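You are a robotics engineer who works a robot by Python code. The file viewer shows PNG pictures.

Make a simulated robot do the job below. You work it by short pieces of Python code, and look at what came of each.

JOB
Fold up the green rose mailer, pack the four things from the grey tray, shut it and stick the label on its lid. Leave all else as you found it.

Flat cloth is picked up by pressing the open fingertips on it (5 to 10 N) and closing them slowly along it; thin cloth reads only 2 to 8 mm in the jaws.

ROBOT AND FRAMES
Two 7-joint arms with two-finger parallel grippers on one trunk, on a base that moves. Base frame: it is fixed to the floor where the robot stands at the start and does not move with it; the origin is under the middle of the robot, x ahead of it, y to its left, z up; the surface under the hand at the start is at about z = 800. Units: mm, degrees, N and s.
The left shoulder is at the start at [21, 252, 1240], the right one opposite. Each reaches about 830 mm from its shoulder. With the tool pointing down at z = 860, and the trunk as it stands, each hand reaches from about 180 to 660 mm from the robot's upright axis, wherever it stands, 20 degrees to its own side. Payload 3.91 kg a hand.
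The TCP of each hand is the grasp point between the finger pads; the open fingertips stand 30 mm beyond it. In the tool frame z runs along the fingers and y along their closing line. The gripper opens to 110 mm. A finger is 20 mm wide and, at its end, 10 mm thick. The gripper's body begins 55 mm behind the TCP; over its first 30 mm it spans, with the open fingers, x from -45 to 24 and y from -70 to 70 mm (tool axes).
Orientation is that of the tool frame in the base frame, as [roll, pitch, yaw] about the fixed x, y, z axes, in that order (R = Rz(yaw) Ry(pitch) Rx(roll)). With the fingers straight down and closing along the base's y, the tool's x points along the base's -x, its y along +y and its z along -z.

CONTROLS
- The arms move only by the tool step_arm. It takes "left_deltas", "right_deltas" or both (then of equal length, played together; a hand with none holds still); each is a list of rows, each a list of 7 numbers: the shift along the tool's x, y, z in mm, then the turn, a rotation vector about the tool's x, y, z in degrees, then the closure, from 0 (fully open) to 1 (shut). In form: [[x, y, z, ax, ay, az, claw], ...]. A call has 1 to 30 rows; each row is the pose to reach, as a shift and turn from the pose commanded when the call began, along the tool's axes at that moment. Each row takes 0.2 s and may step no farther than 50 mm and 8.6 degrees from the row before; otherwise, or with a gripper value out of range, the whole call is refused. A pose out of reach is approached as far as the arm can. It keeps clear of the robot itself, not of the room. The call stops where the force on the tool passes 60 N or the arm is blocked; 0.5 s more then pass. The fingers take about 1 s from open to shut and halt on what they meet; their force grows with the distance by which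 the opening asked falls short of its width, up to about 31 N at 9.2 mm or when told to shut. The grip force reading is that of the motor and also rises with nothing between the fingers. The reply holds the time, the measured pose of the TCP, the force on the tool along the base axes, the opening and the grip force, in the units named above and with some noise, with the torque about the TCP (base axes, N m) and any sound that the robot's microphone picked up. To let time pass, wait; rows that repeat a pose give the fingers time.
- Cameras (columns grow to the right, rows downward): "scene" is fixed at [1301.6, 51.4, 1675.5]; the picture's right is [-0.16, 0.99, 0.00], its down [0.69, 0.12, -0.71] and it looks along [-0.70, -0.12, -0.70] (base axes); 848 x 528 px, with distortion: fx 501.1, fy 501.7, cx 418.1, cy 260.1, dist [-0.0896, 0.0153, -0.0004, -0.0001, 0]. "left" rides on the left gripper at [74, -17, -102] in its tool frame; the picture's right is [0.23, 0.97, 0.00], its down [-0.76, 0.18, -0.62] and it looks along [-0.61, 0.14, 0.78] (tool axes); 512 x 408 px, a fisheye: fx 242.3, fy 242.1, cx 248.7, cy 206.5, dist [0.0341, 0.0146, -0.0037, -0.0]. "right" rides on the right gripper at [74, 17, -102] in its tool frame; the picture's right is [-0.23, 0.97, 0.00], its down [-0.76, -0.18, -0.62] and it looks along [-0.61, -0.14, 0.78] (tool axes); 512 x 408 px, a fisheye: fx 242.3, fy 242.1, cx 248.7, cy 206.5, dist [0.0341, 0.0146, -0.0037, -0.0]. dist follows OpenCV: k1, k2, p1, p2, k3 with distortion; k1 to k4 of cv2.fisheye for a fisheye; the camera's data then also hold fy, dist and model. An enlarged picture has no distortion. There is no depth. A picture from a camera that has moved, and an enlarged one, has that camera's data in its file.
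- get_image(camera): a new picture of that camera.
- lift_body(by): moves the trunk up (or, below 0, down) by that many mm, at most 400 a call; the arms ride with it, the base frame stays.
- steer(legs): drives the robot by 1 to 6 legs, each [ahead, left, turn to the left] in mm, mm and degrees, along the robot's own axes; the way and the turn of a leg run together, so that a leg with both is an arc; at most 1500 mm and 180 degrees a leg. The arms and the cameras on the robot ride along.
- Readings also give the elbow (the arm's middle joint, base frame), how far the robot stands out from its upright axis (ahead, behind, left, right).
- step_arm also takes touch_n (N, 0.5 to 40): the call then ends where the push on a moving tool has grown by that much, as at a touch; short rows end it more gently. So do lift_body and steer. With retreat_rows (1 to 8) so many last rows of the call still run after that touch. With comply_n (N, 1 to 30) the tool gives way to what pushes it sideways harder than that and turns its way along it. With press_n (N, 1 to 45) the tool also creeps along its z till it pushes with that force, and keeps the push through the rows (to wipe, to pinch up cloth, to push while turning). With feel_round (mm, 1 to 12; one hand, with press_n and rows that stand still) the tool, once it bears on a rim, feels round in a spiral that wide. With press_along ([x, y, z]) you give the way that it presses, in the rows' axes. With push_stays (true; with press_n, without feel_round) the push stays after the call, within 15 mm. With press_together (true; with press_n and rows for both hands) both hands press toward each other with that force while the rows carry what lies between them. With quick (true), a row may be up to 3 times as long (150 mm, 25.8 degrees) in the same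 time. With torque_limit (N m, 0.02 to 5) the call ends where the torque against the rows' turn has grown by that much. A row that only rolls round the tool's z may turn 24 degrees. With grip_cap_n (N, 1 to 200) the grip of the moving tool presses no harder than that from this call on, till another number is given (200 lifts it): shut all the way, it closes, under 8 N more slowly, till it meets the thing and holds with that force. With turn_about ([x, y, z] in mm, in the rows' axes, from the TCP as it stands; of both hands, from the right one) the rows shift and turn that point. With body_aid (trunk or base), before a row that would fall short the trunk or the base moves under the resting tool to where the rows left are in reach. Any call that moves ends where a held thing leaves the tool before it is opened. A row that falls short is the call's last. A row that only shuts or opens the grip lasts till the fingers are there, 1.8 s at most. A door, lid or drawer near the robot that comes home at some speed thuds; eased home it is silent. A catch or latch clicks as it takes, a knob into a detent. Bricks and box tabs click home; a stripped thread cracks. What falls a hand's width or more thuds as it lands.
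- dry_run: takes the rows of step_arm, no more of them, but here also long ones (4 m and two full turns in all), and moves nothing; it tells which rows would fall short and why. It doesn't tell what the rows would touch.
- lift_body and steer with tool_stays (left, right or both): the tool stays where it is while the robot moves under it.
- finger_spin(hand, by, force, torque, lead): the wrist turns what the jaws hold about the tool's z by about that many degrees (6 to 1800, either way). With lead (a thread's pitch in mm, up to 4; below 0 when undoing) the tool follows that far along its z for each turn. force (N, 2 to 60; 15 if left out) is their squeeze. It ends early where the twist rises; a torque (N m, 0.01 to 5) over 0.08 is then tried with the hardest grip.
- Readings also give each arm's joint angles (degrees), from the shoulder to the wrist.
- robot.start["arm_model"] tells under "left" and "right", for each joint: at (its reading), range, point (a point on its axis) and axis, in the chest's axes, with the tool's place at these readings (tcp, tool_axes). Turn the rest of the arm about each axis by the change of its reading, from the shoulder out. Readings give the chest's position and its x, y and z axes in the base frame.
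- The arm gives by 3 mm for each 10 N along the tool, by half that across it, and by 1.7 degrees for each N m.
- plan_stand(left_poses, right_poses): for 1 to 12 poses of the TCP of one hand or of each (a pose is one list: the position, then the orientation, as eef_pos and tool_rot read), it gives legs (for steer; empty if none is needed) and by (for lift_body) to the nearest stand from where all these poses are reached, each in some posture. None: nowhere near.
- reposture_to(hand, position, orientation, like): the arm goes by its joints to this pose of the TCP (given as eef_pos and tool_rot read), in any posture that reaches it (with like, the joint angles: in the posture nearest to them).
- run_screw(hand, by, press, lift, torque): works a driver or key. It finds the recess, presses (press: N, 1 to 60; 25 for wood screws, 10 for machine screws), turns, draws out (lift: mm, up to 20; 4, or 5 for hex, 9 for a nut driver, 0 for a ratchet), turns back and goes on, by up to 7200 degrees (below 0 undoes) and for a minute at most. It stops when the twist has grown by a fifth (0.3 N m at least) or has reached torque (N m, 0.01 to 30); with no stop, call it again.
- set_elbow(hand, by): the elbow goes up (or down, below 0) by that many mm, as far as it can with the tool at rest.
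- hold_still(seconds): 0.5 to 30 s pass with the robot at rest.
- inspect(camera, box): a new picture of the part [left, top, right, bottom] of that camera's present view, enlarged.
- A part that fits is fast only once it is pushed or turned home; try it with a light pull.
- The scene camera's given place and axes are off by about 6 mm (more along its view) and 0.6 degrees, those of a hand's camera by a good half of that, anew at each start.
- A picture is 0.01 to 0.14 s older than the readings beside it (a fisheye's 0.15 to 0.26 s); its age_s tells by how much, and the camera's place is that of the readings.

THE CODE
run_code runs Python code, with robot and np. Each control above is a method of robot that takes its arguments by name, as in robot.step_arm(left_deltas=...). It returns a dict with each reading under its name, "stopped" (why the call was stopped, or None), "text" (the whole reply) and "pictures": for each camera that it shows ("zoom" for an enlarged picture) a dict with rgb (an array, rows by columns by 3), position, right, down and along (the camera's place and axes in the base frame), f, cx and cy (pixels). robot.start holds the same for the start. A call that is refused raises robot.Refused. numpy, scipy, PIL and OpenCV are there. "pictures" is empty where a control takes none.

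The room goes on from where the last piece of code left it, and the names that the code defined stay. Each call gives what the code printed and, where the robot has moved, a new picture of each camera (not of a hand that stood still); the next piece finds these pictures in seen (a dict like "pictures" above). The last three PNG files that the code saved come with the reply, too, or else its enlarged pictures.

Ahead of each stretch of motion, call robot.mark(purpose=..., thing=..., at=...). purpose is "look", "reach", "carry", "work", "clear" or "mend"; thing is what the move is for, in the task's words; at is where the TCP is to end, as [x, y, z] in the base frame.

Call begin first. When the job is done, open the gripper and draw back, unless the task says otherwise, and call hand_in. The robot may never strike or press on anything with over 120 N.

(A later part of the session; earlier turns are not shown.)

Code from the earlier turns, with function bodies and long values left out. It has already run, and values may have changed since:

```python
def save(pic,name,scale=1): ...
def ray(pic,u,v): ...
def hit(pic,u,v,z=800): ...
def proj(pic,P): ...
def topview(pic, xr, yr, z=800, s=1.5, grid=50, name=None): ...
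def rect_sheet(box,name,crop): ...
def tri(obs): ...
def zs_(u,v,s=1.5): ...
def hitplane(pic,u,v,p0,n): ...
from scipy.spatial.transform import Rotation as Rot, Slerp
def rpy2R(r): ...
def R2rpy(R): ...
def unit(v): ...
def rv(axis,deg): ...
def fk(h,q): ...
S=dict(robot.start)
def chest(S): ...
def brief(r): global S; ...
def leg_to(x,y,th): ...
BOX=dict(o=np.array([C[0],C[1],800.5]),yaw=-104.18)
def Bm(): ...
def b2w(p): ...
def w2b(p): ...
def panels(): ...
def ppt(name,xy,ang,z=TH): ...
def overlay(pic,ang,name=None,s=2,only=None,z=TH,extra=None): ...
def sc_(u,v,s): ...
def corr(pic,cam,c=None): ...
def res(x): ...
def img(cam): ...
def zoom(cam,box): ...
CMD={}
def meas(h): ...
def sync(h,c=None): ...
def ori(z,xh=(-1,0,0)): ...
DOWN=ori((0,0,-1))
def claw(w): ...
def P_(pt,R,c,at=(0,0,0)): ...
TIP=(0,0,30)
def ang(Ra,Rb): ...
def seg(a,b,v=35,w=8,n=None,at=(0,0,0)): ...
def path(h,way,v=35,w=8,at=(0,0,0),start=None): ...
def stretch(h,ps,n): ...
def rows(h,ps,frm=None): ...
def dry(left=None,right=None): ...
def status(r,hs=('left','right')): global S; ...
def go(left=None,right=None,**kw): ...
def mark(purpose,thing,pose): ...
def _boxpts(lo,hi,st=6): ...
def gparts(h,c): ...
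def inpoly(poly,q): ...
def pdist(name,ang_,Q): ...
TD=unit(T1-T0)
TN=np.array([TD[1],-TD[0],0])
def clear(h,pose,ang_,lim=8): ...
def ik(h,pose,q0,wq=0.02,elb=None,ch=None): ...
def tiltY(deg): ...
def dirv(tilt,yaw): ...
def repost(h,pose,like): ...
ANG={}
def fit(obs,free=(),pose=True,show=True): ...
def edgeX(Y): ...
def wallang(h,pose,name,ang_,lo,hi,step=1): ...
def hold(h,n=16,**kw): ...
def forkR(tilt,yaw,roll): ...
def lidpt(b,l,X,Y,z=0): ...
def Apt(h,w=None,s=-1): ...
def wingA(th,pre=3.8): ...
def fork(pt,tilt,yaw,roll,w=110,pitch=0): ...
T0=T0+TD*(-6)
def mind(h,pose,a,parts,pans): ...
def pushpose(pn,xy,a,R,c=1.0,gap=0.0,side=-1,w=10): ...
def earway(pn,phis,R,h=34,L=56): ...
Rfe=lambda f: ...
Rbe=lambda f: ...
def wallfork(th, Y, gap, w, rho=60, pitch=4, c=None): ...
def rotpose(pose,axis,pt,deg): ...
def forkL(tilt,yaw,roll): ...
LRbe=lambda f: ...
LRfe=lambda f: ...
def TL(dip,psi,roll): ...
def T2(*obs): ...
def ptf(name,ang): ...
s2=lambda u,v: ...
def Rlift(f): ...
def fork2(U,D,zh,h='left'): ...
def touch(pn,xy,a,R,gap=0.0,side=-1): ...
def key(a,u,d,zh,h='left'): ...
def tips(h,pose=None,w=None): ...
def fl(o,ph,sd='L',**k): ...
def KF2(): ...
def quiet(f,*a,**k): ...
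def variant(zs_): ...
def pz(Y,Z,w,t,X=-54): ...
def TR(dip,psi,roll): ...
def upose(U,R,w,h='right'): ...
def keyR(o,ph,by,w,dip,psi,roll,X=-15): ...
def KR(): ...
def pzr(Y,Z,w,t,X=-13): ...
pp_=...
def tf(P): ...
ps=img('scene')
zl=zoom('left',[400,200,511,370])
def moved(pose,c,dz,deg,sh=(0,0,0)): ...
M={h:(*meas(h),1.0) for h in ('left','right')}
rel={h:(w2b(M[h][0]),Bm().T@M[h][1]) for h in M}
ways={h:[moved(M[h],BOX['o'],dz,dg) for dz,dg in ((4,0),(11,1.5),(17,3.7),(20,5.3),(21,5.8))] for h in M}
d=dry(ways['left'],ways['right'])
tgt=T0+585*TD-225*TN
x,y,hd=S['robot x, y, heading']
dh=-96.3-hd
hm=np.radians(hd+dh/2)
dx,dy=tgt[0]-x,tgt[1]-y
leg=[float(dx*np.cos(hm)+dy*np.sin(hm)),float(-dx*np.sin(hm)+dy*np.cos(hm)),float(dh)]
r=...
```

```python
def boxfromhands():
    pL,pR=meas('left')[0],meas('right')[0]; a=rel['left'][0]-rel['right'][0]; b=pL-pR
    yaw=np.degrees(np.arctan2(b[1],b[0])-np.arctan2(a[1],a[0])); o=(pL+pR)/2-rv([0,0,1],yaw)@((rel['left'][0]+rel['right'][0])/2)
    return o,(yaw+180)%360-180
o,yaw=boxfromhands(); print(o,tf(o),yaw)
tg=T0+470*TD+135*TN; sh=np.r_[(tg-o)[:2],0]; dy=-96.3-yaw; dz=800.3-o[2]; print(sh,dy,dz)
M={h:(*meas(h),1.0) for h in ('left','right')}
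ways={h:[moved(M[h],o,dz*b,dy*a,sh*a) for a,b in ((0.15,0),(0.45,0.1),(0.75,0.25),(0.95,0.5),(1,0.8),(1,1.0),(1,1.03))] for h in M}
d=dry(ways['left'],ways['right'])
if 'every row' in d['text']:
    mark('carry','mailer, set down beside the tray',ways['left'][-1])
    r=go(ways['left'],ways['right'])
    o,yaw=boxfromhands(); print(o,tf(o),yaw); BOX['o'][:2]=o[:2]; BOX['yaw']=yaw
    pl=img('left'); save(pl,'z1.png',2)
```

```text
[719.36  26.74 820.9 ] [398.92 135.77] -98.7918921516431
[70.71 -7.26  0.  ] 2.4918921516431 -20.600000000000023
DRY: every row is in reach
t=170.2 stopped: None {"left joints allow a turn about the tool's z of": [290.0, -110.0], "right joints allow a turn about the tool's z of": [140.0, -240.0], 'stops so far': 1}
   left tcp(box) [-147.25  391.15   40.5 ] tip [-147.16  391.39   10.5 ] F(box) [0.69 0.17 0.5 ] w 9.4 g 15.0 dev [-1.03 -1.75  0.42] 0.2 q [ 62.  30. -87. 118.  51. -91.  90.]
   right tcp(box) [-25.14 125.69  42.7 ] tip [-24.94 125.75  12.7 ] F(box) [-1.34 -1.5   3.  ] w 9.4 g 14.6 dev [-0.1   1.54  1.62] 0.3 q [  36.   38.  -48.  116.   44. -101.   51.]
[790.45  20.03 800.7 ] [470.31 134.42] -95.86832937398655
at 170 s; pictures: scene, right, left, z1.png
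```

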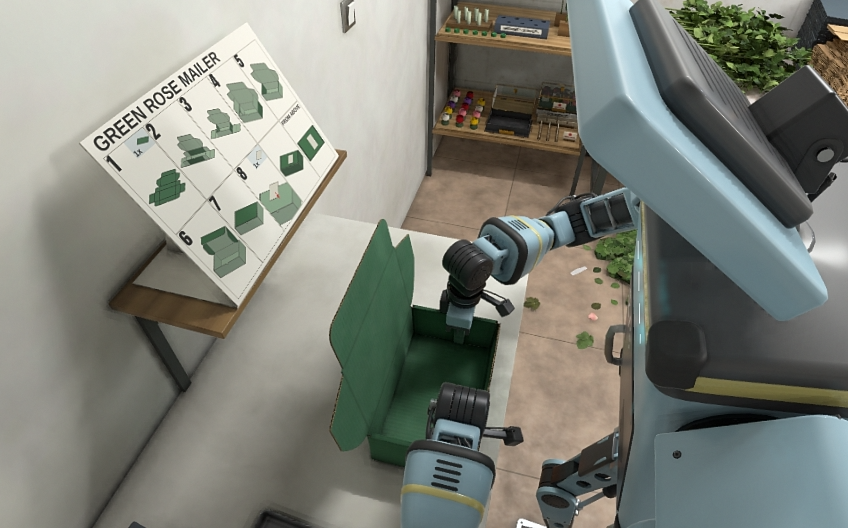

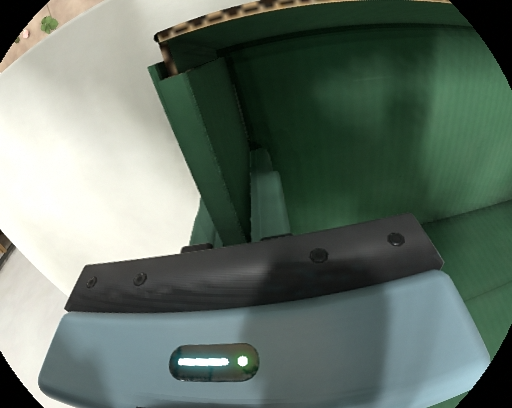

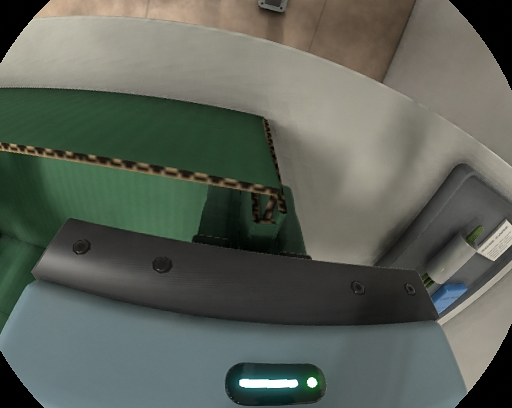

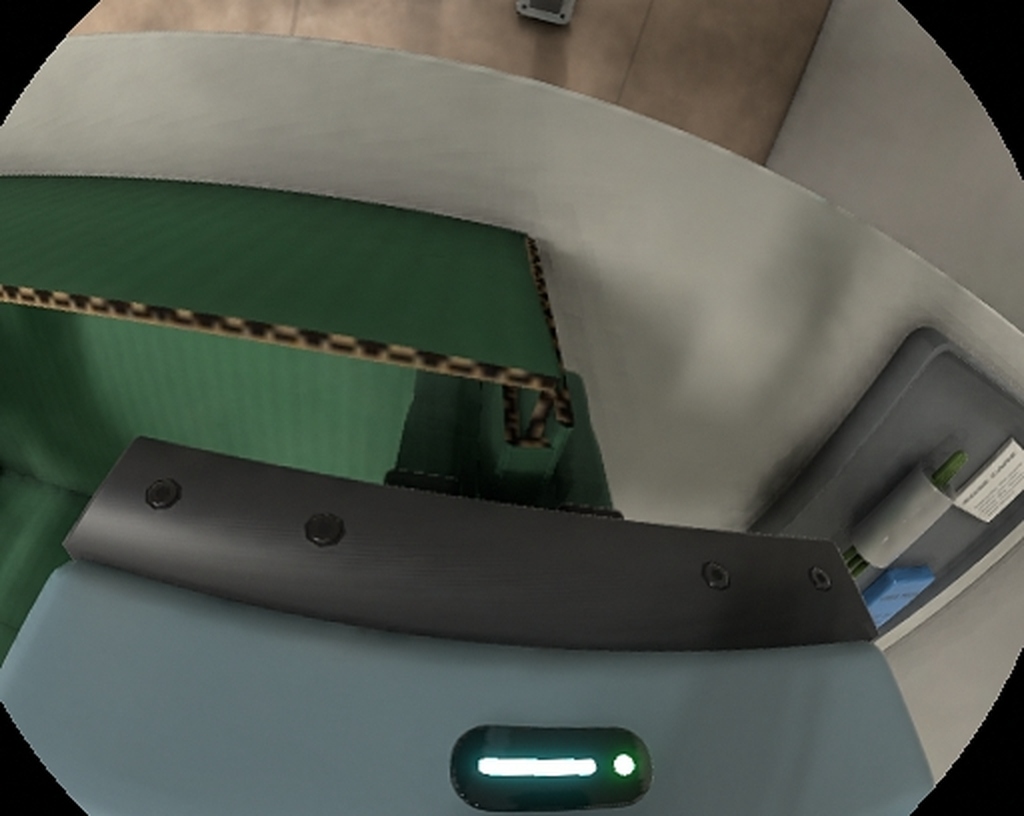

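```python
print(tips('left'),tips('right'))
sync('left',1.0); sync('right',1.0)
tl=w2b(CMD['left'][0]+30*CMD['left'][1][:,2]); tr_=w2b(CMD['right'][0]+30*CMD['right'][1][:,2])
print('tray items (box frame)',[w2b(np.r_[p,800.3]) for p in [(1160,-215),(1185,0),(1272,-135),(1260,-242),(1275,20),(1185,-330)]])
wl=[P_(tl+[0,0,1],DOWN,claw(30),TIP)+(30,),P_(tl+[0,0,40],DOWN,claw(36),TIP)+(40,),P_(tl+[0,2,90],DOWN,claw(44),TIP)+(50,),P_((-45,190,135),DOWN,claw(60),TIP)+(48,),P_((20,400,170),rv([0,0,1],0)@rv([0,-1,0],12)@DOWN,claw(90),TIP)+(48,)]
wr=[P_(tr_+[0,0,1],DOWN,claw(30),TIP)+(30,),P_(tr_+[0,0,40],DOWN,claw(36),TIP)+(40,),P_(tr_+[-2,-2,90],DOWN,claw(36),TIP)+(50,),P_((-20,-185,128),forkR(10,0,0),claw(30),TIP)+(40,),P_((-15,-255,140),forkR(35,0,0),claw(20),TIP)+(30,)]
pl_=path('left',wl,at=TIP); pr_=path('right',wr,at=TIP); n=max(len(pl_),len(pr_)); pr_+=[pr_[-1]]*(n-len(pr_)); pl_+=[pl_[-1]]*(n-len(pl_)); print(n)
for a,b in zip(pl_,pr_): print(clear('left',a,ANG,6),clear('right',b,ANG,6))
d=dry(pl_,pr_)
```

```text
(array([-57.44, 133.61,  10.43]), array([-57.67, 153.01,  10.57])) (array([ -12.59, -135.92,   12.7 ]), array([ -12.5 , -155.31,   12.7 ]))
tray items (box frame) [array([196.01, 391.64,   0.  ]), array([-20.42, 394.53,   0.  ]), array([104.98, 494.88,   0.  ]), array([212.65, 493.88,   0.  ]), array([-49.52, 482.01,   0.  ]), array([307.85, 428.27,   0.  ])]
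12
['f+-feL 2', 'f+-oL 0', 'f+-sL 3', 'f--sL 5', 'f--iL 2', 'body-sL 3'] ['f+-sR 3', 'f+-iR 0', 'f--feR 5', 'f--oR 3', 'f--sR 6', 'body-sR 5']
['body-sL 4'] ['body-sR 6']
[] []
[] []
[] []
[] []
[] []
[] []
[] []
[] []
[] []
[] []
DRY: every row is in reach
at 170 s; pictures: scene
```

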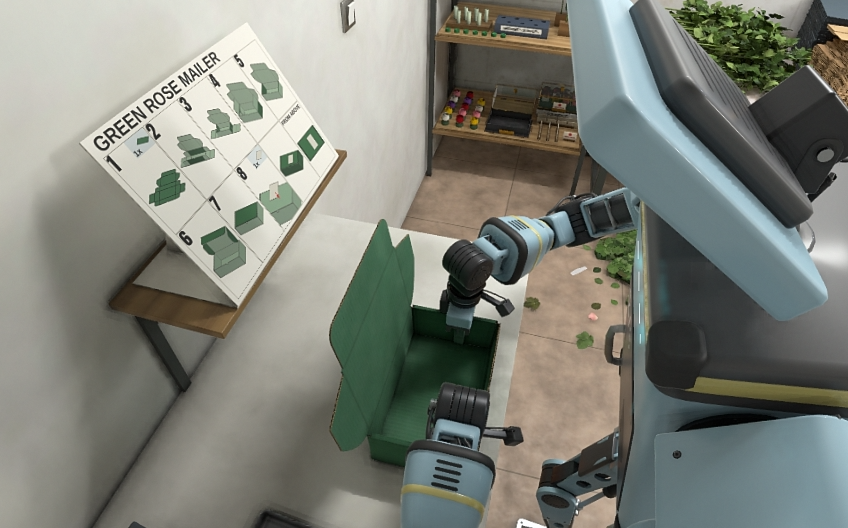

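```python
wl[0]=(CMD['left'][0],CMD['left'][1],claw(30)); wr[0]=(CMD['right'][0],CMD['right'][1],claw(30))
wl[-1]=P_((45,440,160),rv([0,-1,0],10)@DOWN,claw(95),TIP)+(48,)
pl_=path('left',wl,at=TIP); pr_=path('right',wr,at=TIP); n=max(len(pl_),len(pr_)); pr_+=[pr_[-1]]*(n-len(pr_)); pl_+=[pl_[-1]]*(n-len(pl_)); print(n)
mark('reach','cool pack in the grey tray',pl_[-1])
r=go(pl_,pr_,grip_cap_n=200)
plA=img('left'); save(plA,'z1.png',2); zs=zoom('scene',[300,220,560,480]); save(zs,'z2.png',2)
```

```text
14
t=175.0 stopped: stopped in row 14 (left hand): the arm was blocked (forearm on something outside); the commanded pose is now the measured one {"left joints allow a turn about the tool's z of": [220.0, -120.0], "right joints allow a turn about the tool's z of": [150.0, -190.0], 'the left forearm leant on something, up to 26 N': '', 'stops so far': 2, 'stopped in row 14 (left hand)': 'the arm was blocked (forearm on something outside); the commanded pose is now the measured one'}
   left tcp(box) [ 35.68 422.82 186.4 ] tip [ 40.43 422.66 156.78] F(box) [-0.22 -0.83 -0.1 ] w 95.0 g 0.0 dev [ -4.11 -17.18  -3.14] 0.9 q [ 70.  77. -66. 125.  73. -81.  50.]
   right tcp(box) [ -14.89 -273.5   162.3 ] tip [ -14.76 -256.17  137.82] F(box) [ 0.39 -0.86 -0.6 ] w 20.2 g 0.2 dev [ 0.11 -1.3  -2.27] 0.4 q [ 30.  74. -29. 113. 104. -71.  21.]
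at 175 s; pictures: scene, right, left, z1.png, z2.png
```

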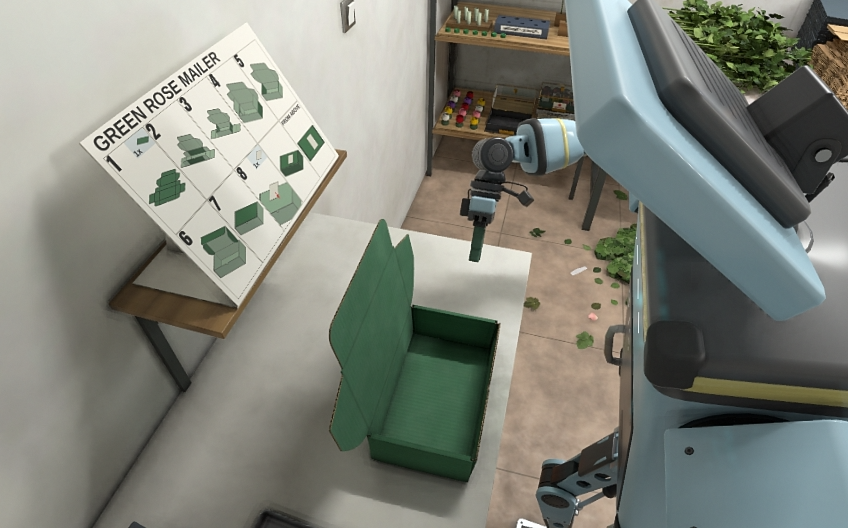

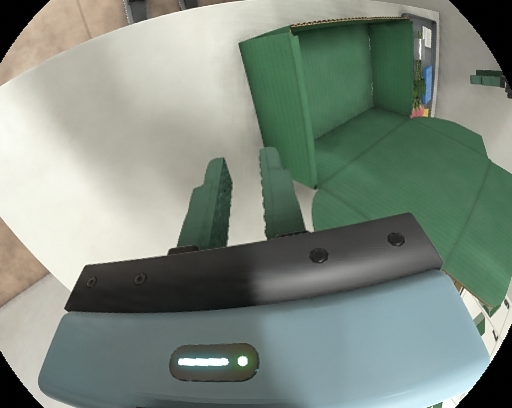

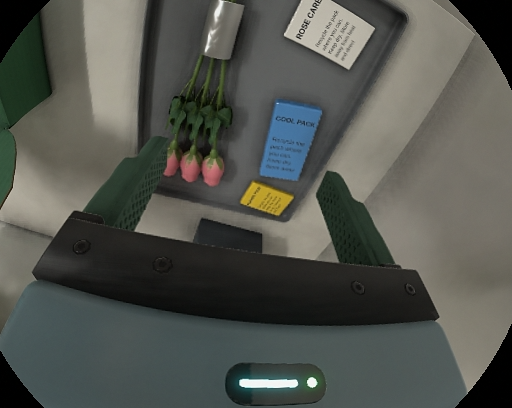

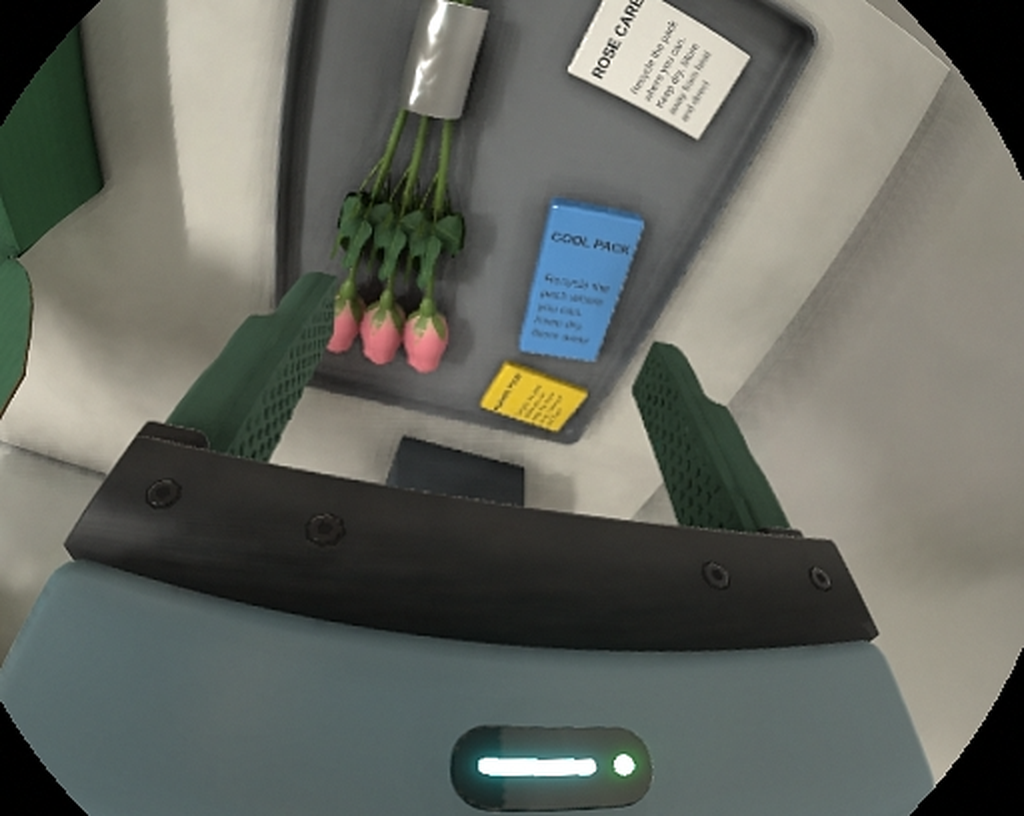

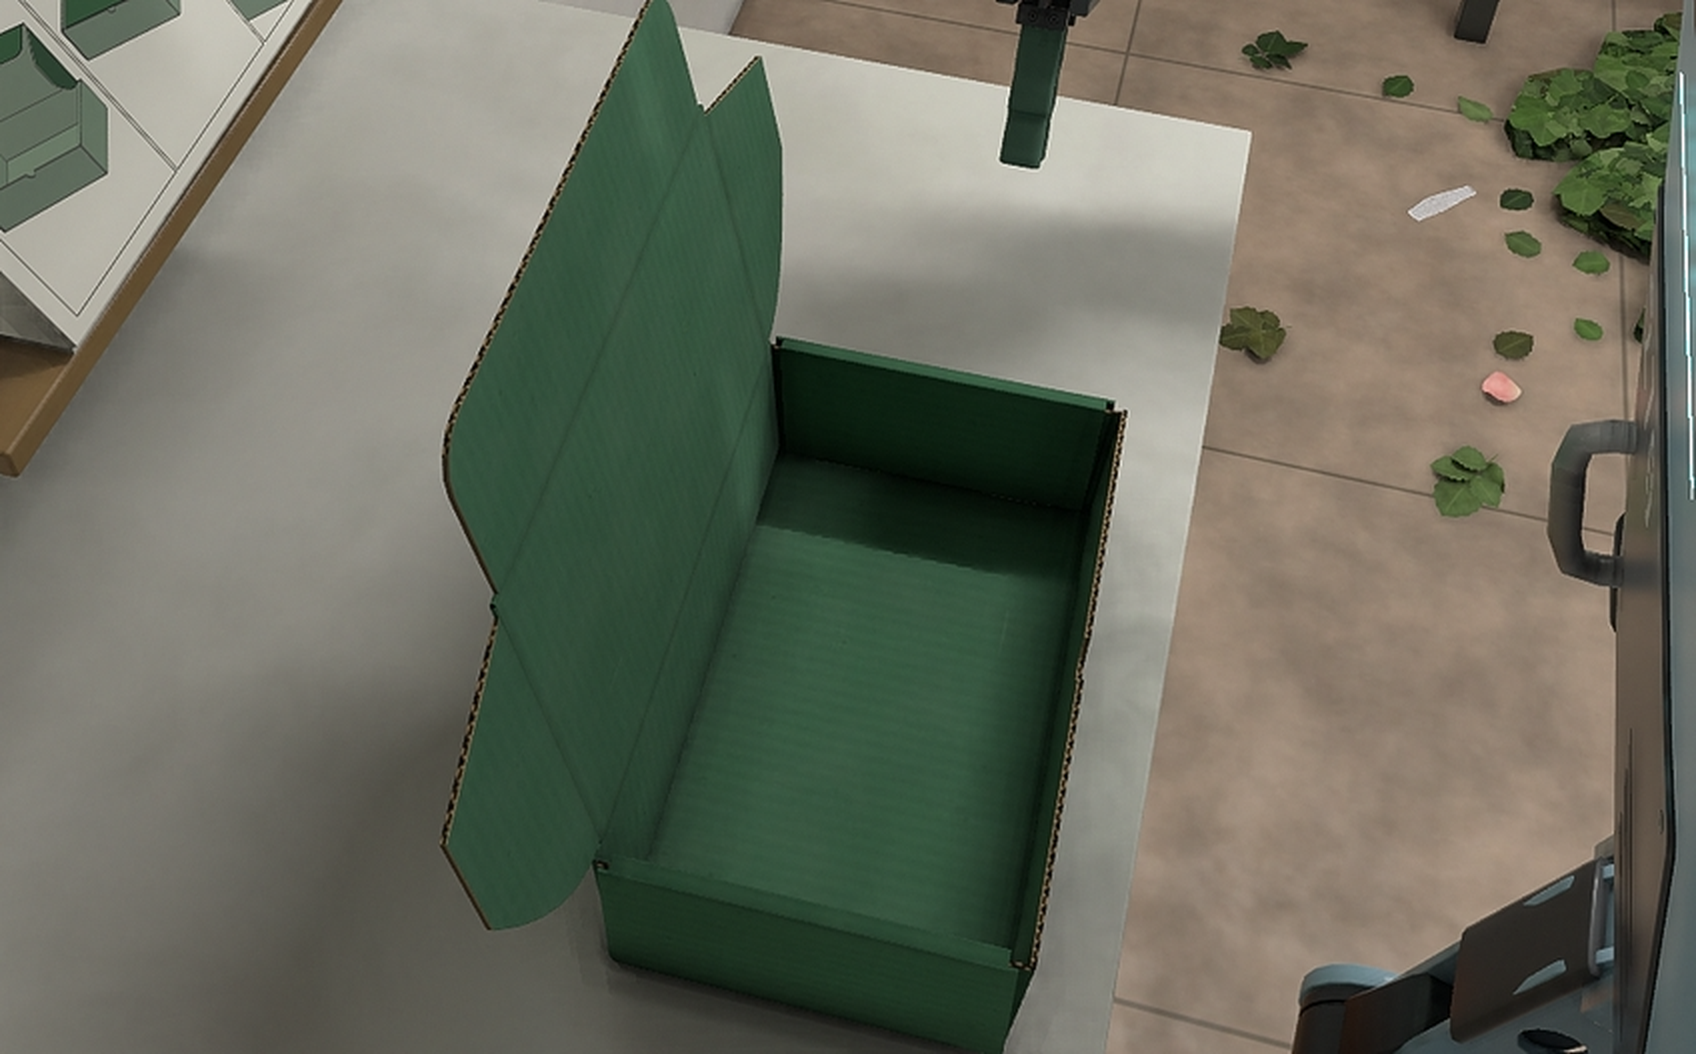

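```python
print(S['left_elbow'],w2b(S['left_elbow']),tf(S['left_elbow']),S['stands out'])
cp,cR=chest(S); pp=fk('left',S['left_joint angles'])[2]; print([w2b(cp+cR@p) for p in pp])
# table end / wall base line in the left picture
for uv in [(948,68),(740,395),(660,485)]: print(uv,hit(plA,*s2(*uv),800.3),tf(hit(plA,*s2(*uv),800.3)),w2b(hit(plA,*s2(*uv),800.3)))
topview(plA,(1000,1500),(-480,160),803,2,name='z1.png')
```

```text
[1447.7, 172.4, 1193.3] [-218.77  638.23  393.  ] [1106.18  -91.12] [411.0, 280.0, 642.0, 643.0]
[array([-326.24,  251.17,  439.32]), array([-323.38,  321.11,  439.33]), array([-300.53,  417.58,  427.24]), array([-218.31,  635.25,  394.79]), array([-131.82,  580.81,  384.49]), array([  5.36, 423.48, 374.21]), array([ 13.92, 423.17, 319.83])]
(948, 68) [1456.25   78.41  800.3 ] [1125.28    1.31] [-126.15  656.35    0.  ]
(740, 395) [1431.22 -210.69  800.3 ] [1133.02  291.38] [163.99 661.     0.  ]
(660, 485) [1411.15 -347.69  800.3 ] [1128.53  429.78] [302.33 655.04   0.  ]
at 175 s; pictures: z1.png
```

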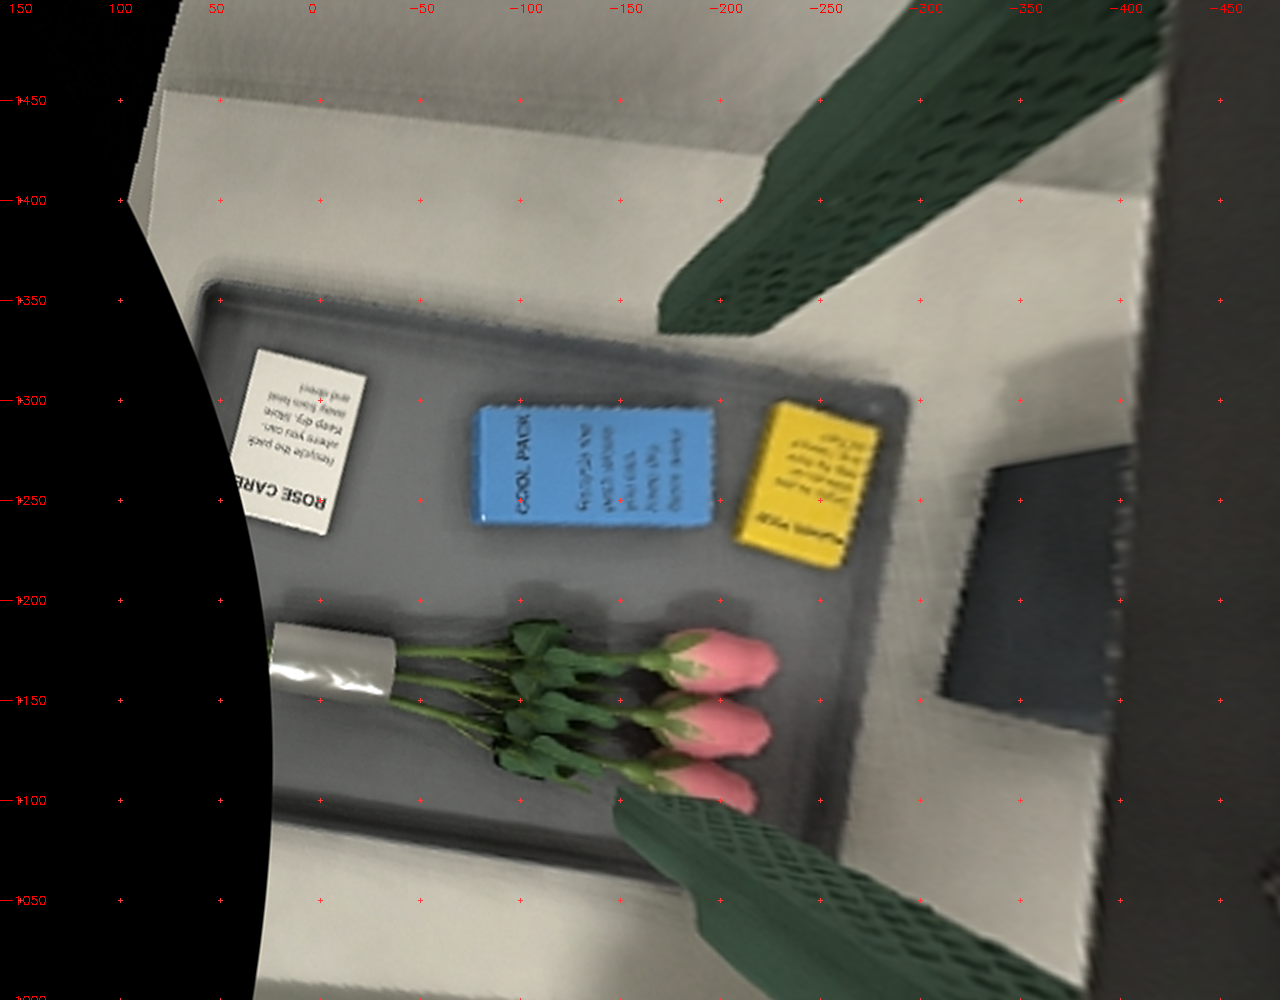

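```python
z1=zoom('left',[230,85,335,225]); z2=zoom('left',[270,0,385,80]); z3=zoom('left',[150,0,260,195])
save(z1,'z1.png',2); save(z2,'z2.png',2); save(z3,'z3.png',2)
```

```text
at 175 s; pictures: z1.png, z2.png, z3.png
```

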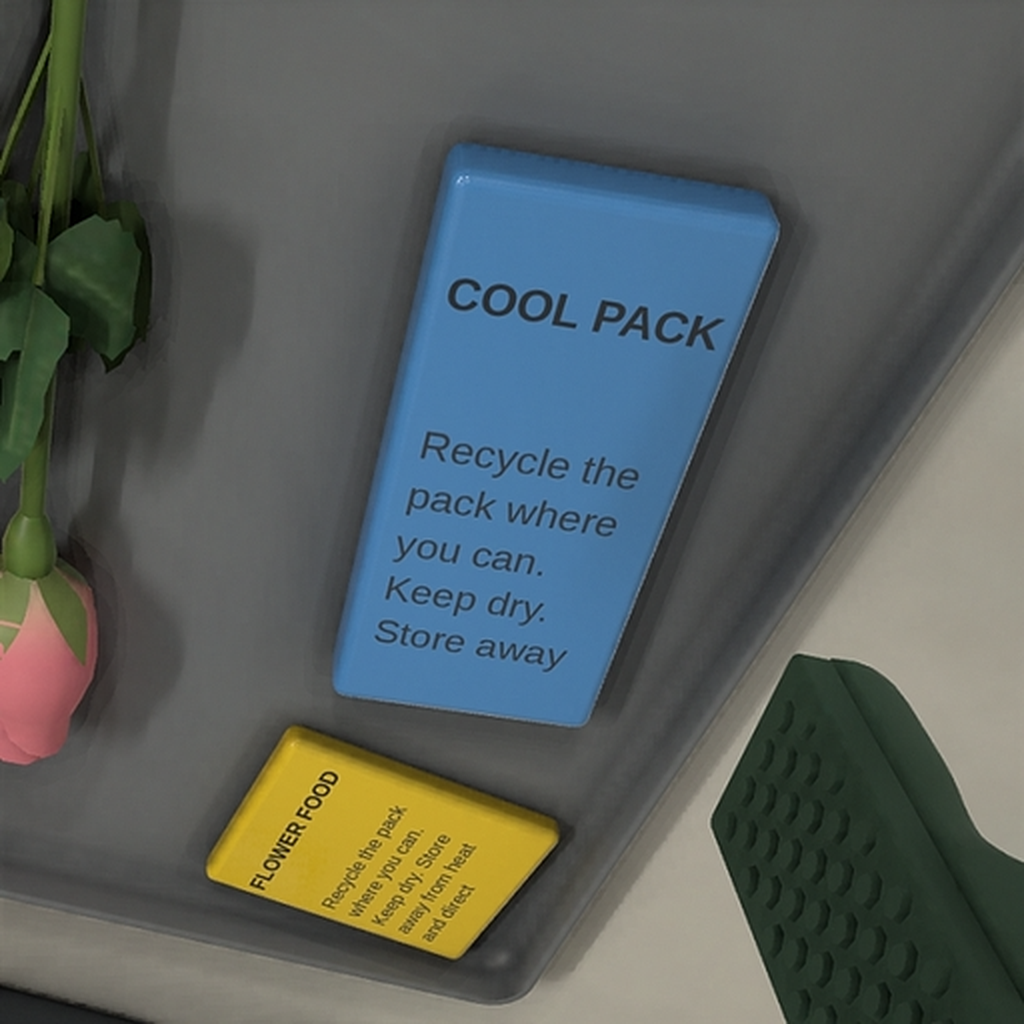

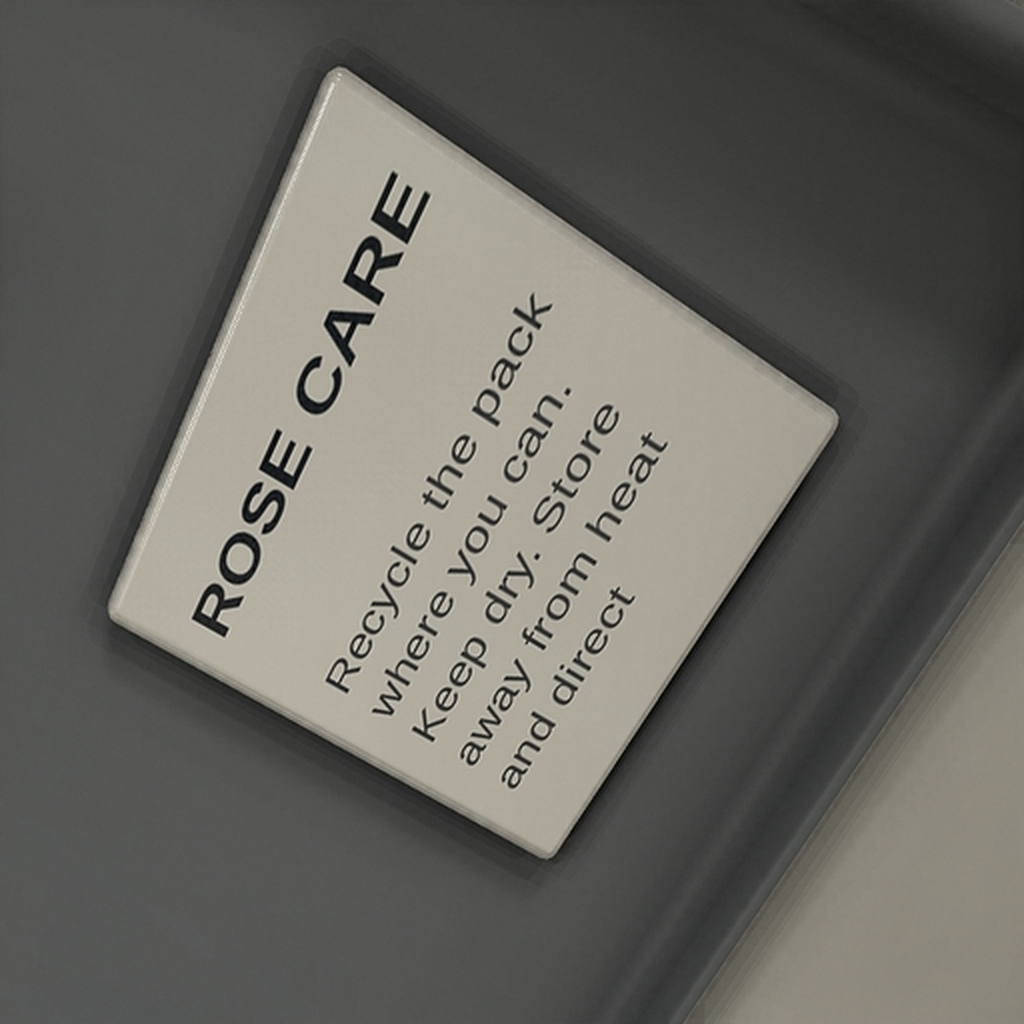

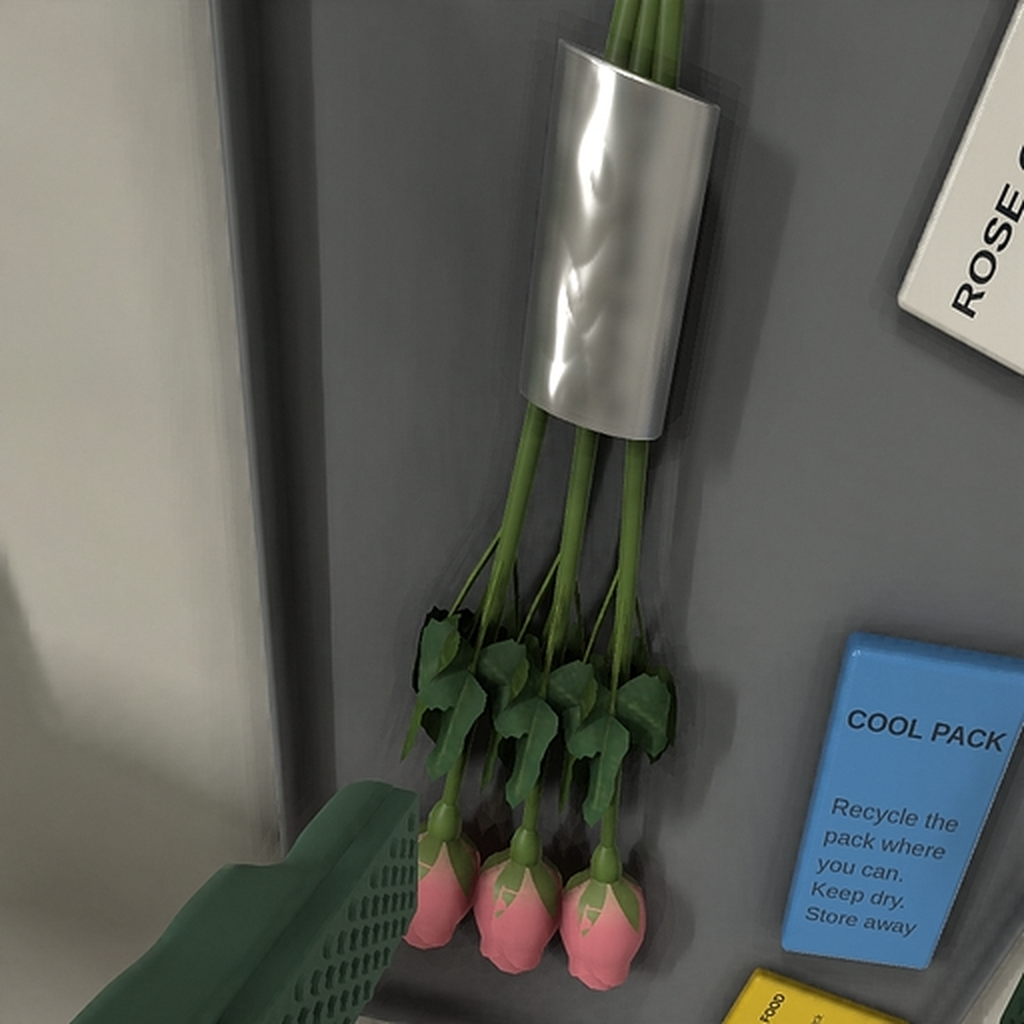

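```python
z4=zoom('right',[395,10,465,125]); save(z4,'z1.png',2)
```

```text
at 175 s; pictures: z1.png
```

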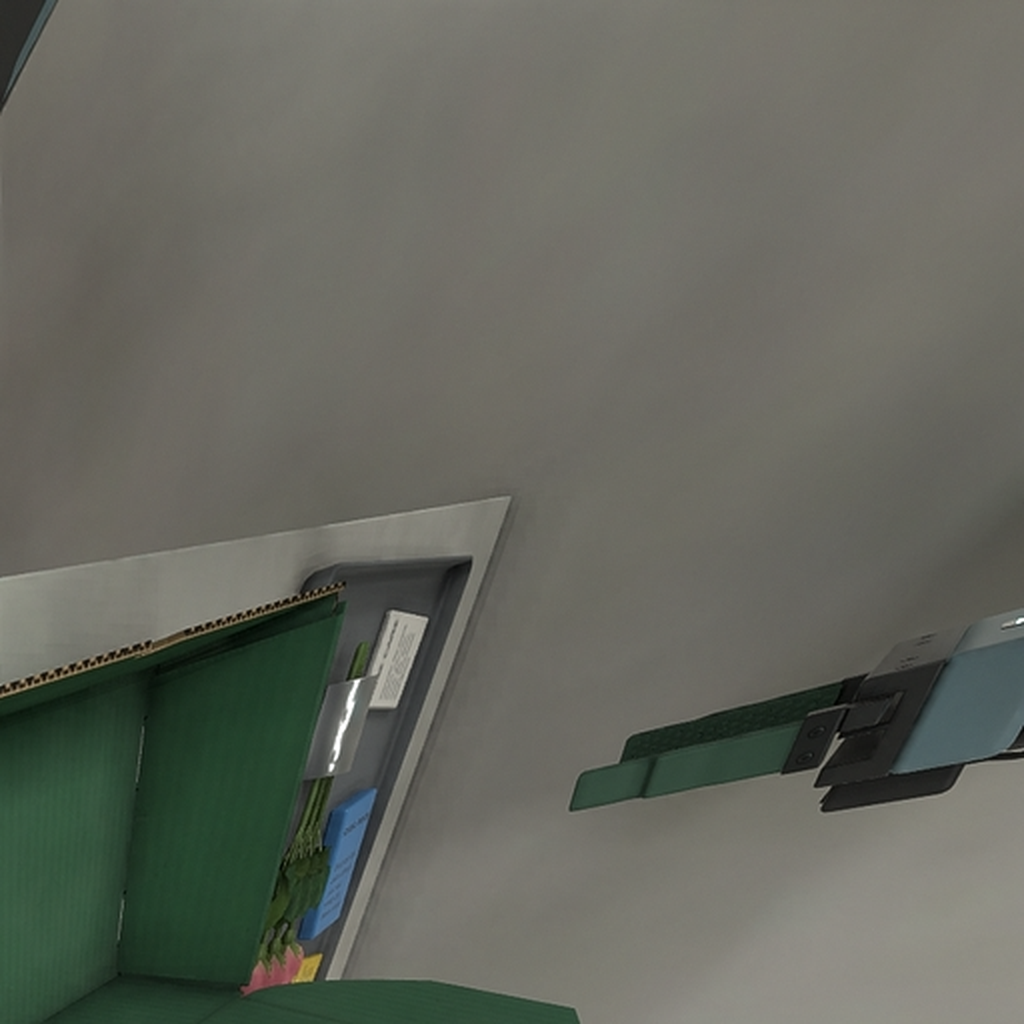

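```python
for n,a,b in [('cool nl',(z1,s2(452,172)),(z4,s2(340,805))),('cool nr',(z1,s2(780,225)),(z4,s2(377,789))),('cool fl',(z1,s2(333,694)),(z4,s2(316,934))),
 ('card n-',(z2,s2(335,68)),(z4,s2(397,612))),('card n+',(z2,s2(840,416)),(z4,s2(428,618))),('card f+',(z2,s2(552,858)),(z4,s2(397,707))),('foil n',(z3,s2(640,75)),(z4,s2(360,677))),('foil f',(z3,s2(592,430)),(z4,s2(334,777)))]:
    print(n,T2(a,b))
def H(pic,uv,z): return w2b(hit(pic,*s2(*uv),800.3+z))
def rect(pic,uvs,z):
    P=np.array([H(pic,uv,z) for uv in uvs]); c=P.mean(0); e1=(P[1]-P[0]+P[2]-P[3])/2; e2=(P[3]-P[0]+P[2]-P[1])/2
    print('centre',c,'e1',e1[:2],'%.1f'%np.linalg.norm(e1),'%.1f deg'%np.degrees(np.arctan2(e1[1],e1[0])),'e2',e2[:2],'%.1f'%np.linalg.norm(e2),'%.1f deg'%np.degrees(np.arctan2(e2[1],e2[0]))); return P
cool=rect(z1,[(450,170),(782,224),(588,730),(332,695)],16)
food=rect(z1,[(290,736),(561,826),(460,961),(204,872)],10)
card=rect(z2,[(335,64),(843,416),(552,862),(104,607)],9)
for n,uv,z in [('foil n-',(560,40),20),('foil n+',(720,108),20),('foil f-',(520,395),20),('foil f+',(661,438),20),('head1',(430,948),20),('head2',(512,973),20),('head3',(597,990),20),('head3 side',(648,915),20),('leaf+',(677,715),20),('leaf-',(402,757),20),('leaf-2',(415,670),20)]: print(n,H(z3,uv,z))
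print('stem end',H(z4,(362,643),19),H(z4,(360,677),30), H(pl,(958,455),19))
print('tray',[H(plA,uv,14) for uv in [(815,30),(578,442),(310,388),(277,250),(290,0)]])
```

```text
cool nl (array([ 47.56, 456.32,  10.08]), array([3.72, 3.72]))
cool nr (array([ 44.22, 509.86,  15.48]), array([0.12, 0.12]))
cool fl (array([152.75, 464.82,  19.5 ]), array([2.46, 2.46]))
card n- (array([-75.96, 450.3 ,  10.24]), array([0.54, 0.54]))
card n+ (array([-65.16, 530.1 ,   6.29]), array([0.18, 0.18]))
card f+ (array([-11.39, 522.16,   7.14]), array([0.14, 0.14]))
foil n (array([-45.16, 382.25,  21.68]), array([0.88, 0.88]))
foil f (array([ 12.71, 380.35,  24.16]), array([0.65, 0.65]))
centre [101.53 487.9   16.  ] e1 [-5.04 55.2 ] 55.4 95.2 deg e2 [110.12  10.98] 110.7 5.7 deg
centre [208.09 491.    10.  ] e1 [12.55 69.  ] 70.1 79.7 deg e2 [50.24 -8.07] 50.9 -9.1 deg
centre [-44.23 485.72   9.  ] e1 [12.14 79.52] 80.4 81.3 deg e2 [53.72 -8.22] 54.3 -8.7 deg
foil n- [-45.12 366.84  20.  ]
foil n+ [-43.57 397.69  20.  ]
foil f- [ 11.7  362.86  20.  ]
foil f+ [ 12.11 395.88  20.  ]
head1 [188.18 340.78  20.  ]
head2 [192.58 370.73  20.  ]
head3 [192.73 402.68  20.  ]
head3 side [152.39 415.69  20.  ]
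leaf+ [ 78.14 412.09  20.  ]
leaf- [112.28 333.22  20.  ]
leaf-2 [ 83.69 337.71  20.  ]
stem end [-65.13 376.62  19.  ] [-47.51 357.6   30.  ] [-63.48 382.91  19.  ]
tray [array([-94.33, 553.52,  14.  ]), array([243.28, 540.28,  14.  ]), array([238.24, 313.89,  14.  ]), array([115.05, 294.54,  14.  ]), array([-35.41, 299.12,  14.  ])]
at 175 s; pictures: none, as the robot has not moved
```

```python
def sim(h,ps,q0,show=False,elb=None):
    q=np.array(q0,float); out=[]; cp,cR=chest(S)
    for p in ps:
        pt=cR.T@(p[0]-cp); Rt=cR.T@p[1]
        for it in range(8):
            p_,R_,pp=fk(h,q); e=np.r_[(pt-p_)/1000,Rot.from_matrix(Rt@R_.T).as_rotvec()]
            if np.abs(e).max()<2e-4: break
            J=np.zeros((6,7))
            for j in range(7):
                dq=q.copy(); dq[j]+=0.01; p2,R2,_=fk(h,dq); J[:,j]=np.r_[(p2-p_)/1000,Rot.from_matrix(R2@R_.T).as_rotvec()]/np.radians(0.01)
            q=q+np.degrees(J.T@np.linalg.solve(J@J.T+1e-6*np.eye(6),e))*0.7
        pp=fk(h,q)[2]; out.append((q.copy(),w2b(cp+cR@pp[3])))
    return out
o=sim('left',pl_,[62,30,-87,118,51,-91,90]); print(np.round(o[-1][0]),o[-1][1],S['left_joint angles'])
def LT(yaw,lean,side=0): return rv([0,0,1],yaw)@rv([0,-1,0],lean)@rv([1,0,0],side)@DOWN
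cur=(*meas('left'),0)
for nm,p in [('here',cur),('cool',P_((101,488,5),LT(5.5,20),0,TIP)),('box',P_((0,80,8),LT(0,5),0,TIP)),('over',P_((0,150,130),LT(0,10),0,TIP))]:
    for ez in (300,250,200,150):
        q,e,el=ik('left',p,[40,50,-45,115,60,-90,50],elb=800+ez); print(nm,ez,np.round(q),round(e,1),el)
```

```text
[ 71.  79. -67. 124.  73. -79.  47.] [-227.67  639.14  401.85] [69.9, 77.0, -66.5, 124.8, 72.9, -81.0, 49.6]
here 300 [ 33.  63. -21. 125.  64. -99.  43.] 0.0 [-229.12  610.31  300.81]
here 250 [  28.   53.  -10.  125.   58. -109.   37.] 0.0 [-229.84  581.41  251.71]
here 200 [  27.   46.   -4.  125.   53. -115.   32.] 0.1 [-227.94  555.41  220.93]
here 150 [  26.   46.   -4.  125.   53. -115.   32.] 0.3 [-228.19  555.06  220.44]
cool 300 [ 32.  66. -42. 103.  48. -61.  42.] 0.0 [-238.85  612.68  299.53]
cool 250 [ 20.  57. -23. 103.  44. -69.  33.] 0.0 [-259.85  590.1   251.41]
cool 200 [ 15.  45.  -8. 103.  37. -77.  23.] 0.0 [-274.09  552.14  202.9 ]
cool 150 [ 14.  31.   4. 103.  28. -85.  10.] 0.0 [-277.33  493.    156.43]
box 300 [  77.   17. -100.  104.   57.  -80.   94.] 0.0 [-28.03 381.01 294.85]
box 250 [ 66.  18. -87. 104.  49. -89.  87.] 0.0 [-58.31 385.56 246.25]
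box 200 [ 54.  16. -73. 104.  39. -98.  78.] 0.0 [-98.8  376.78 198.17]
box 150 [  40.   10.  -57.  104.   25. -107.   65.] 0.0 [-154.42  347.09  152.15]
over 300 [  73.   31.  -78.  126.   57. -102.   91.] 0.0 [-51.9 454.3 297. ]
over 250 [  62.   27.  -66.  126.   51. -111.   84.] 0.0 [-76.23 440.07 248.37]
over 200 [  56.   25.  -60.  126.   46. -115.   80.] 0.1 [-91.2  428.46 224.24]
over 150 [  56.   25.  -60.  126.   46. -115.   79.] 0.3 [-91.73 428.44 223.65]
at 175 s; pictures: none, as the robot has not moved
```

```python
sync('left',claw(95)); sync('right',claw(20))
robot.mark(purpose='mend',thing='lower the left elbow clear of the side wall',at=[float(v) for v in CMD['left'][0]])
r=robot.set_elbow(hand='left',by=-170); status(r,('left',)); print(w2b(S['left_elbow'])); sync('left',claw(95))
Rc=LT(5.5,18)
pa=path('left',[P_((78,478,75),Rc,claw(80),TIP)],v=30,at=TIP)
o=sim('left',pa,S['left_joint angles']); print([np.round(e) for q,e in o],np.round(o[-1][0]))
d=dry(pa)
if 'every row' in d['text'] and max(e[1] for q,e in o)<595:
    mark('reach','cool pack',P_((101.5,488,8),Rc,0,TIP))
    r=go(pa); print(w2b(S['left_elbow']))
    plB=img('left'); save(plB,'z1.png',2)
```

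```text
t=175.9 stopped: stopped (left hand): the arm was blocked; the commanded pose is now the measured one {'left hand out of reach, approached as far as the arm can': 'row 1', 'the left forearm leant on something, up to 16 N': '', 'stops so far': 3, 'stopped (left hand)': 'the arm was blocked; the commanded pose is now the measured one'}
   left tcp(box) [ 34.7  422.61 185.8 ] tip [ 39.39 422.47 156.17] F(box) [0.07 0.31 0.1 ] w 95.0 g 0.2 dev [-0.98 -0.2  -0.6 ] 0.1 q [ 63.  76. -59. 125.  72. -83.  49.]
[-217.66  630.3   387.1 ]
[array([-226.,  636.,  385.]), array([-231.,  637.,  382.]), array([-233.,  637.,  379.]), array([-235.,  636.,  374.])] [ 54.  77. -64. 114.  58. -63.  50.]
DRY: every row is in reach
at 176 s; pictures: scene, right
```

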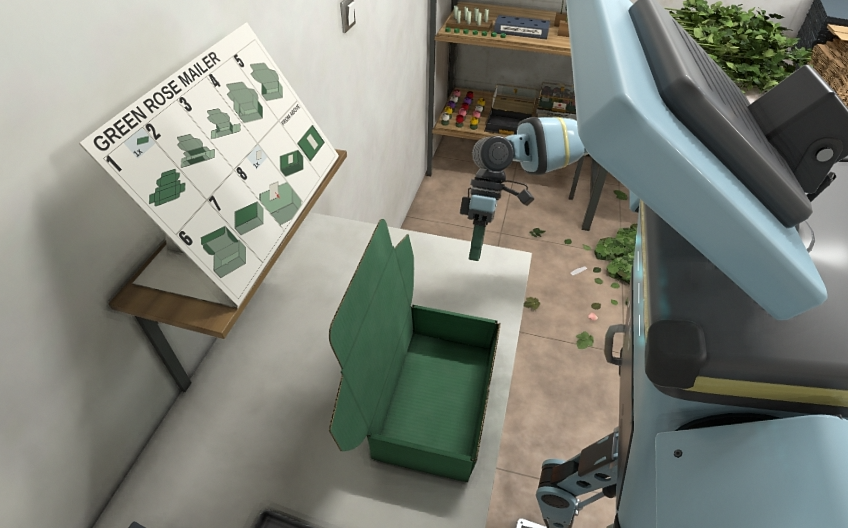

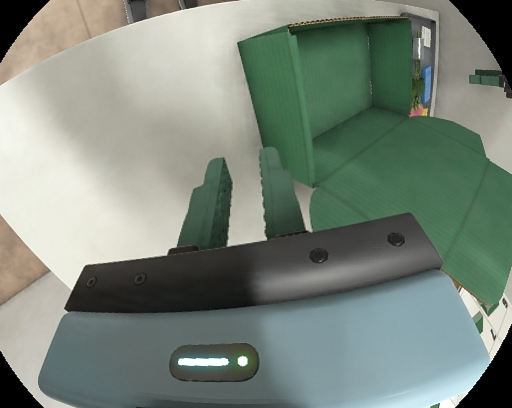

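```python
sync('left',claw(95)); t0=w2b(CMD['left'][0]+30*CMD['left'][1][:,2]); Rb=Bm().T@CMD['left'][1]
print(w2b(S['left_elbow']),sim('left',[CMD['left']],S['left_joint angles'])[0][1])
for dv,R in [((0,-50,0),Rb),((0,-50,-40),Rb),((40,-40,-40),Rb),((50,0,-60),Rb),((0,0,0),LT(0,10,15)),((20,10,-30),LT(0,10,18)),((30,0,-50),LT(-15,10,15)),((30,0,-50),LT(15,10,15))]:
    ps=path('left',[P_(t0+dv,R,claw(90),TIP)],v=20,at=TIP); o=sim('left',ps,S['left_joint angles']); print(dv,R[:,2],[np.round(e[1]) for q,e in o],o[-1][1],np.round(o[-1][0]))
```

```text
[-217.66  630.3   387.1 ] [-220.23  634.13  385.99]
(0, -50, 0) [ 0.16 -0.   -0.99] [np.float64(629.0), np.float64(623.0), np.float64(616.0)] [-186.29  615.6   362.65] [ 65.  68. -60. 127.  69. -88.  57.]
(0, -50, -40) [ 0.16 -0.   -0.99] [np.float64(630.0), np.float64(625.0), np.float64(619.0), np.float64(613.0)] [-188.94  613.15  349.76] [ 61.  68. -63. 125.  64. -84.  57.]
(40, -40, -40) [ 0.16 -0.   -0.99] [np.float64(627.0), np.float64(620.0), np.float64(612.0), np.float64(603.0)] [-172.05  602.84  344.  ] [ 63.  64. -62. 116.  65. -84.  51.]
(50, 0, -60) [ 0.16 -0.   -0.99] [np.float64(629.0), np.float64(624.0), np.float64(618.0), np.float64(612.0)] [-186.93  612.    349.07] [ 61.  67. -62. 111.  66. -78.  44.]
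(0, 0, 0) [ 0.17  0.26 -0.95] [np.float64(625.0), np.float64(613.0)] [-181.66  613.13  361.64] [  66.   68.  -63.  127.   59. -100.   58.]
(20, 10, -30) [ 0.17  0.31 -0.94] [np.float64(625.0), np.float64(615.0), np.float64(604.0)] [-171.47  603.58  347.14] [ 65.  64. -66. 121.  53. -99.  57.]
(30, 0, -50) [ 0.23  0.21 -0.95] [np.float64(626.0), np.float64(618.0), np.float64(609.0)] [-182.08  609.    347.  ] [ 62.  66. -67. 121.  52. -88.  42.]
(30, 0, -50) [ 0.1   0.29 -0.95] [np.float64(625.0), np.float64(615.0), np.float64(602.0), np.float64(589.0)] [-155.51  588.85  332.25] [ 64.  60. -66. 115.  55. -99.  69.]
at 176 s; pictures: none, as the robot has not moved
```

```python
ps=path('left',[P_(t0+np.array([10,-14,-10]),Rb,claw(90),TIP),P_(t0+np.array([40,-12,-55]),LT(4,14,3),claw(85),TIP)],v=22,at=TIP); o=sim('left',ps,S['left_joint angles']); print([np.round(e) for q,e in o])
mark('mend','draw the left elbow off the side wall',ps[-1])
r=go(ps); print(w2b(S['left_elbow']))
if not r['stopped']:
    r=robot.set_elbow(hand='left',by=-140); status(r,('left',)); print(w2b(S['left_elbow']))
    plB=img('left'); save(plB,'z1.png',2)
```

```text
[array([-205.,  626.,  373.]), array([-200.,  622.,  365.]), array([-195.,  618.,  356.]), array([-190.,  613.,  347.])]
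t=177.3 stopped: None {"left joints allow a turn about the tool's z of": [230.0, -120.0], 'stops so far': 3}
   left tcp(box) [ 72.   407.85 132.3 ] tip [ 79.13 409.85 103.23] F(box) [-0.35  0.47 -0.4 ] w 85.3 g 0.1 dev [-0.27 -0.55  2.06] 0.2 q [ 60.  67. -63. 118.  57. -81.  56.]
[-189.13  614.84  344.6 ]
t=179.1 stopped: None {'stops so far': 3}
   left tcp(box) [ 71.81 407.83 132.2 ] tip [ 78.89 409.8  103.12] F(box) [ 0.01 -0.1  -0.6 ] w 85.3 g 0.0 dev [-0.47 -0.57  1.96] 0.4 q [  27.   42.  -13.  119.   39. -105.   34.]
[-224.79  534.37  205.9 ]
at 179 s; pictures: scene, right, left, z1.png
```

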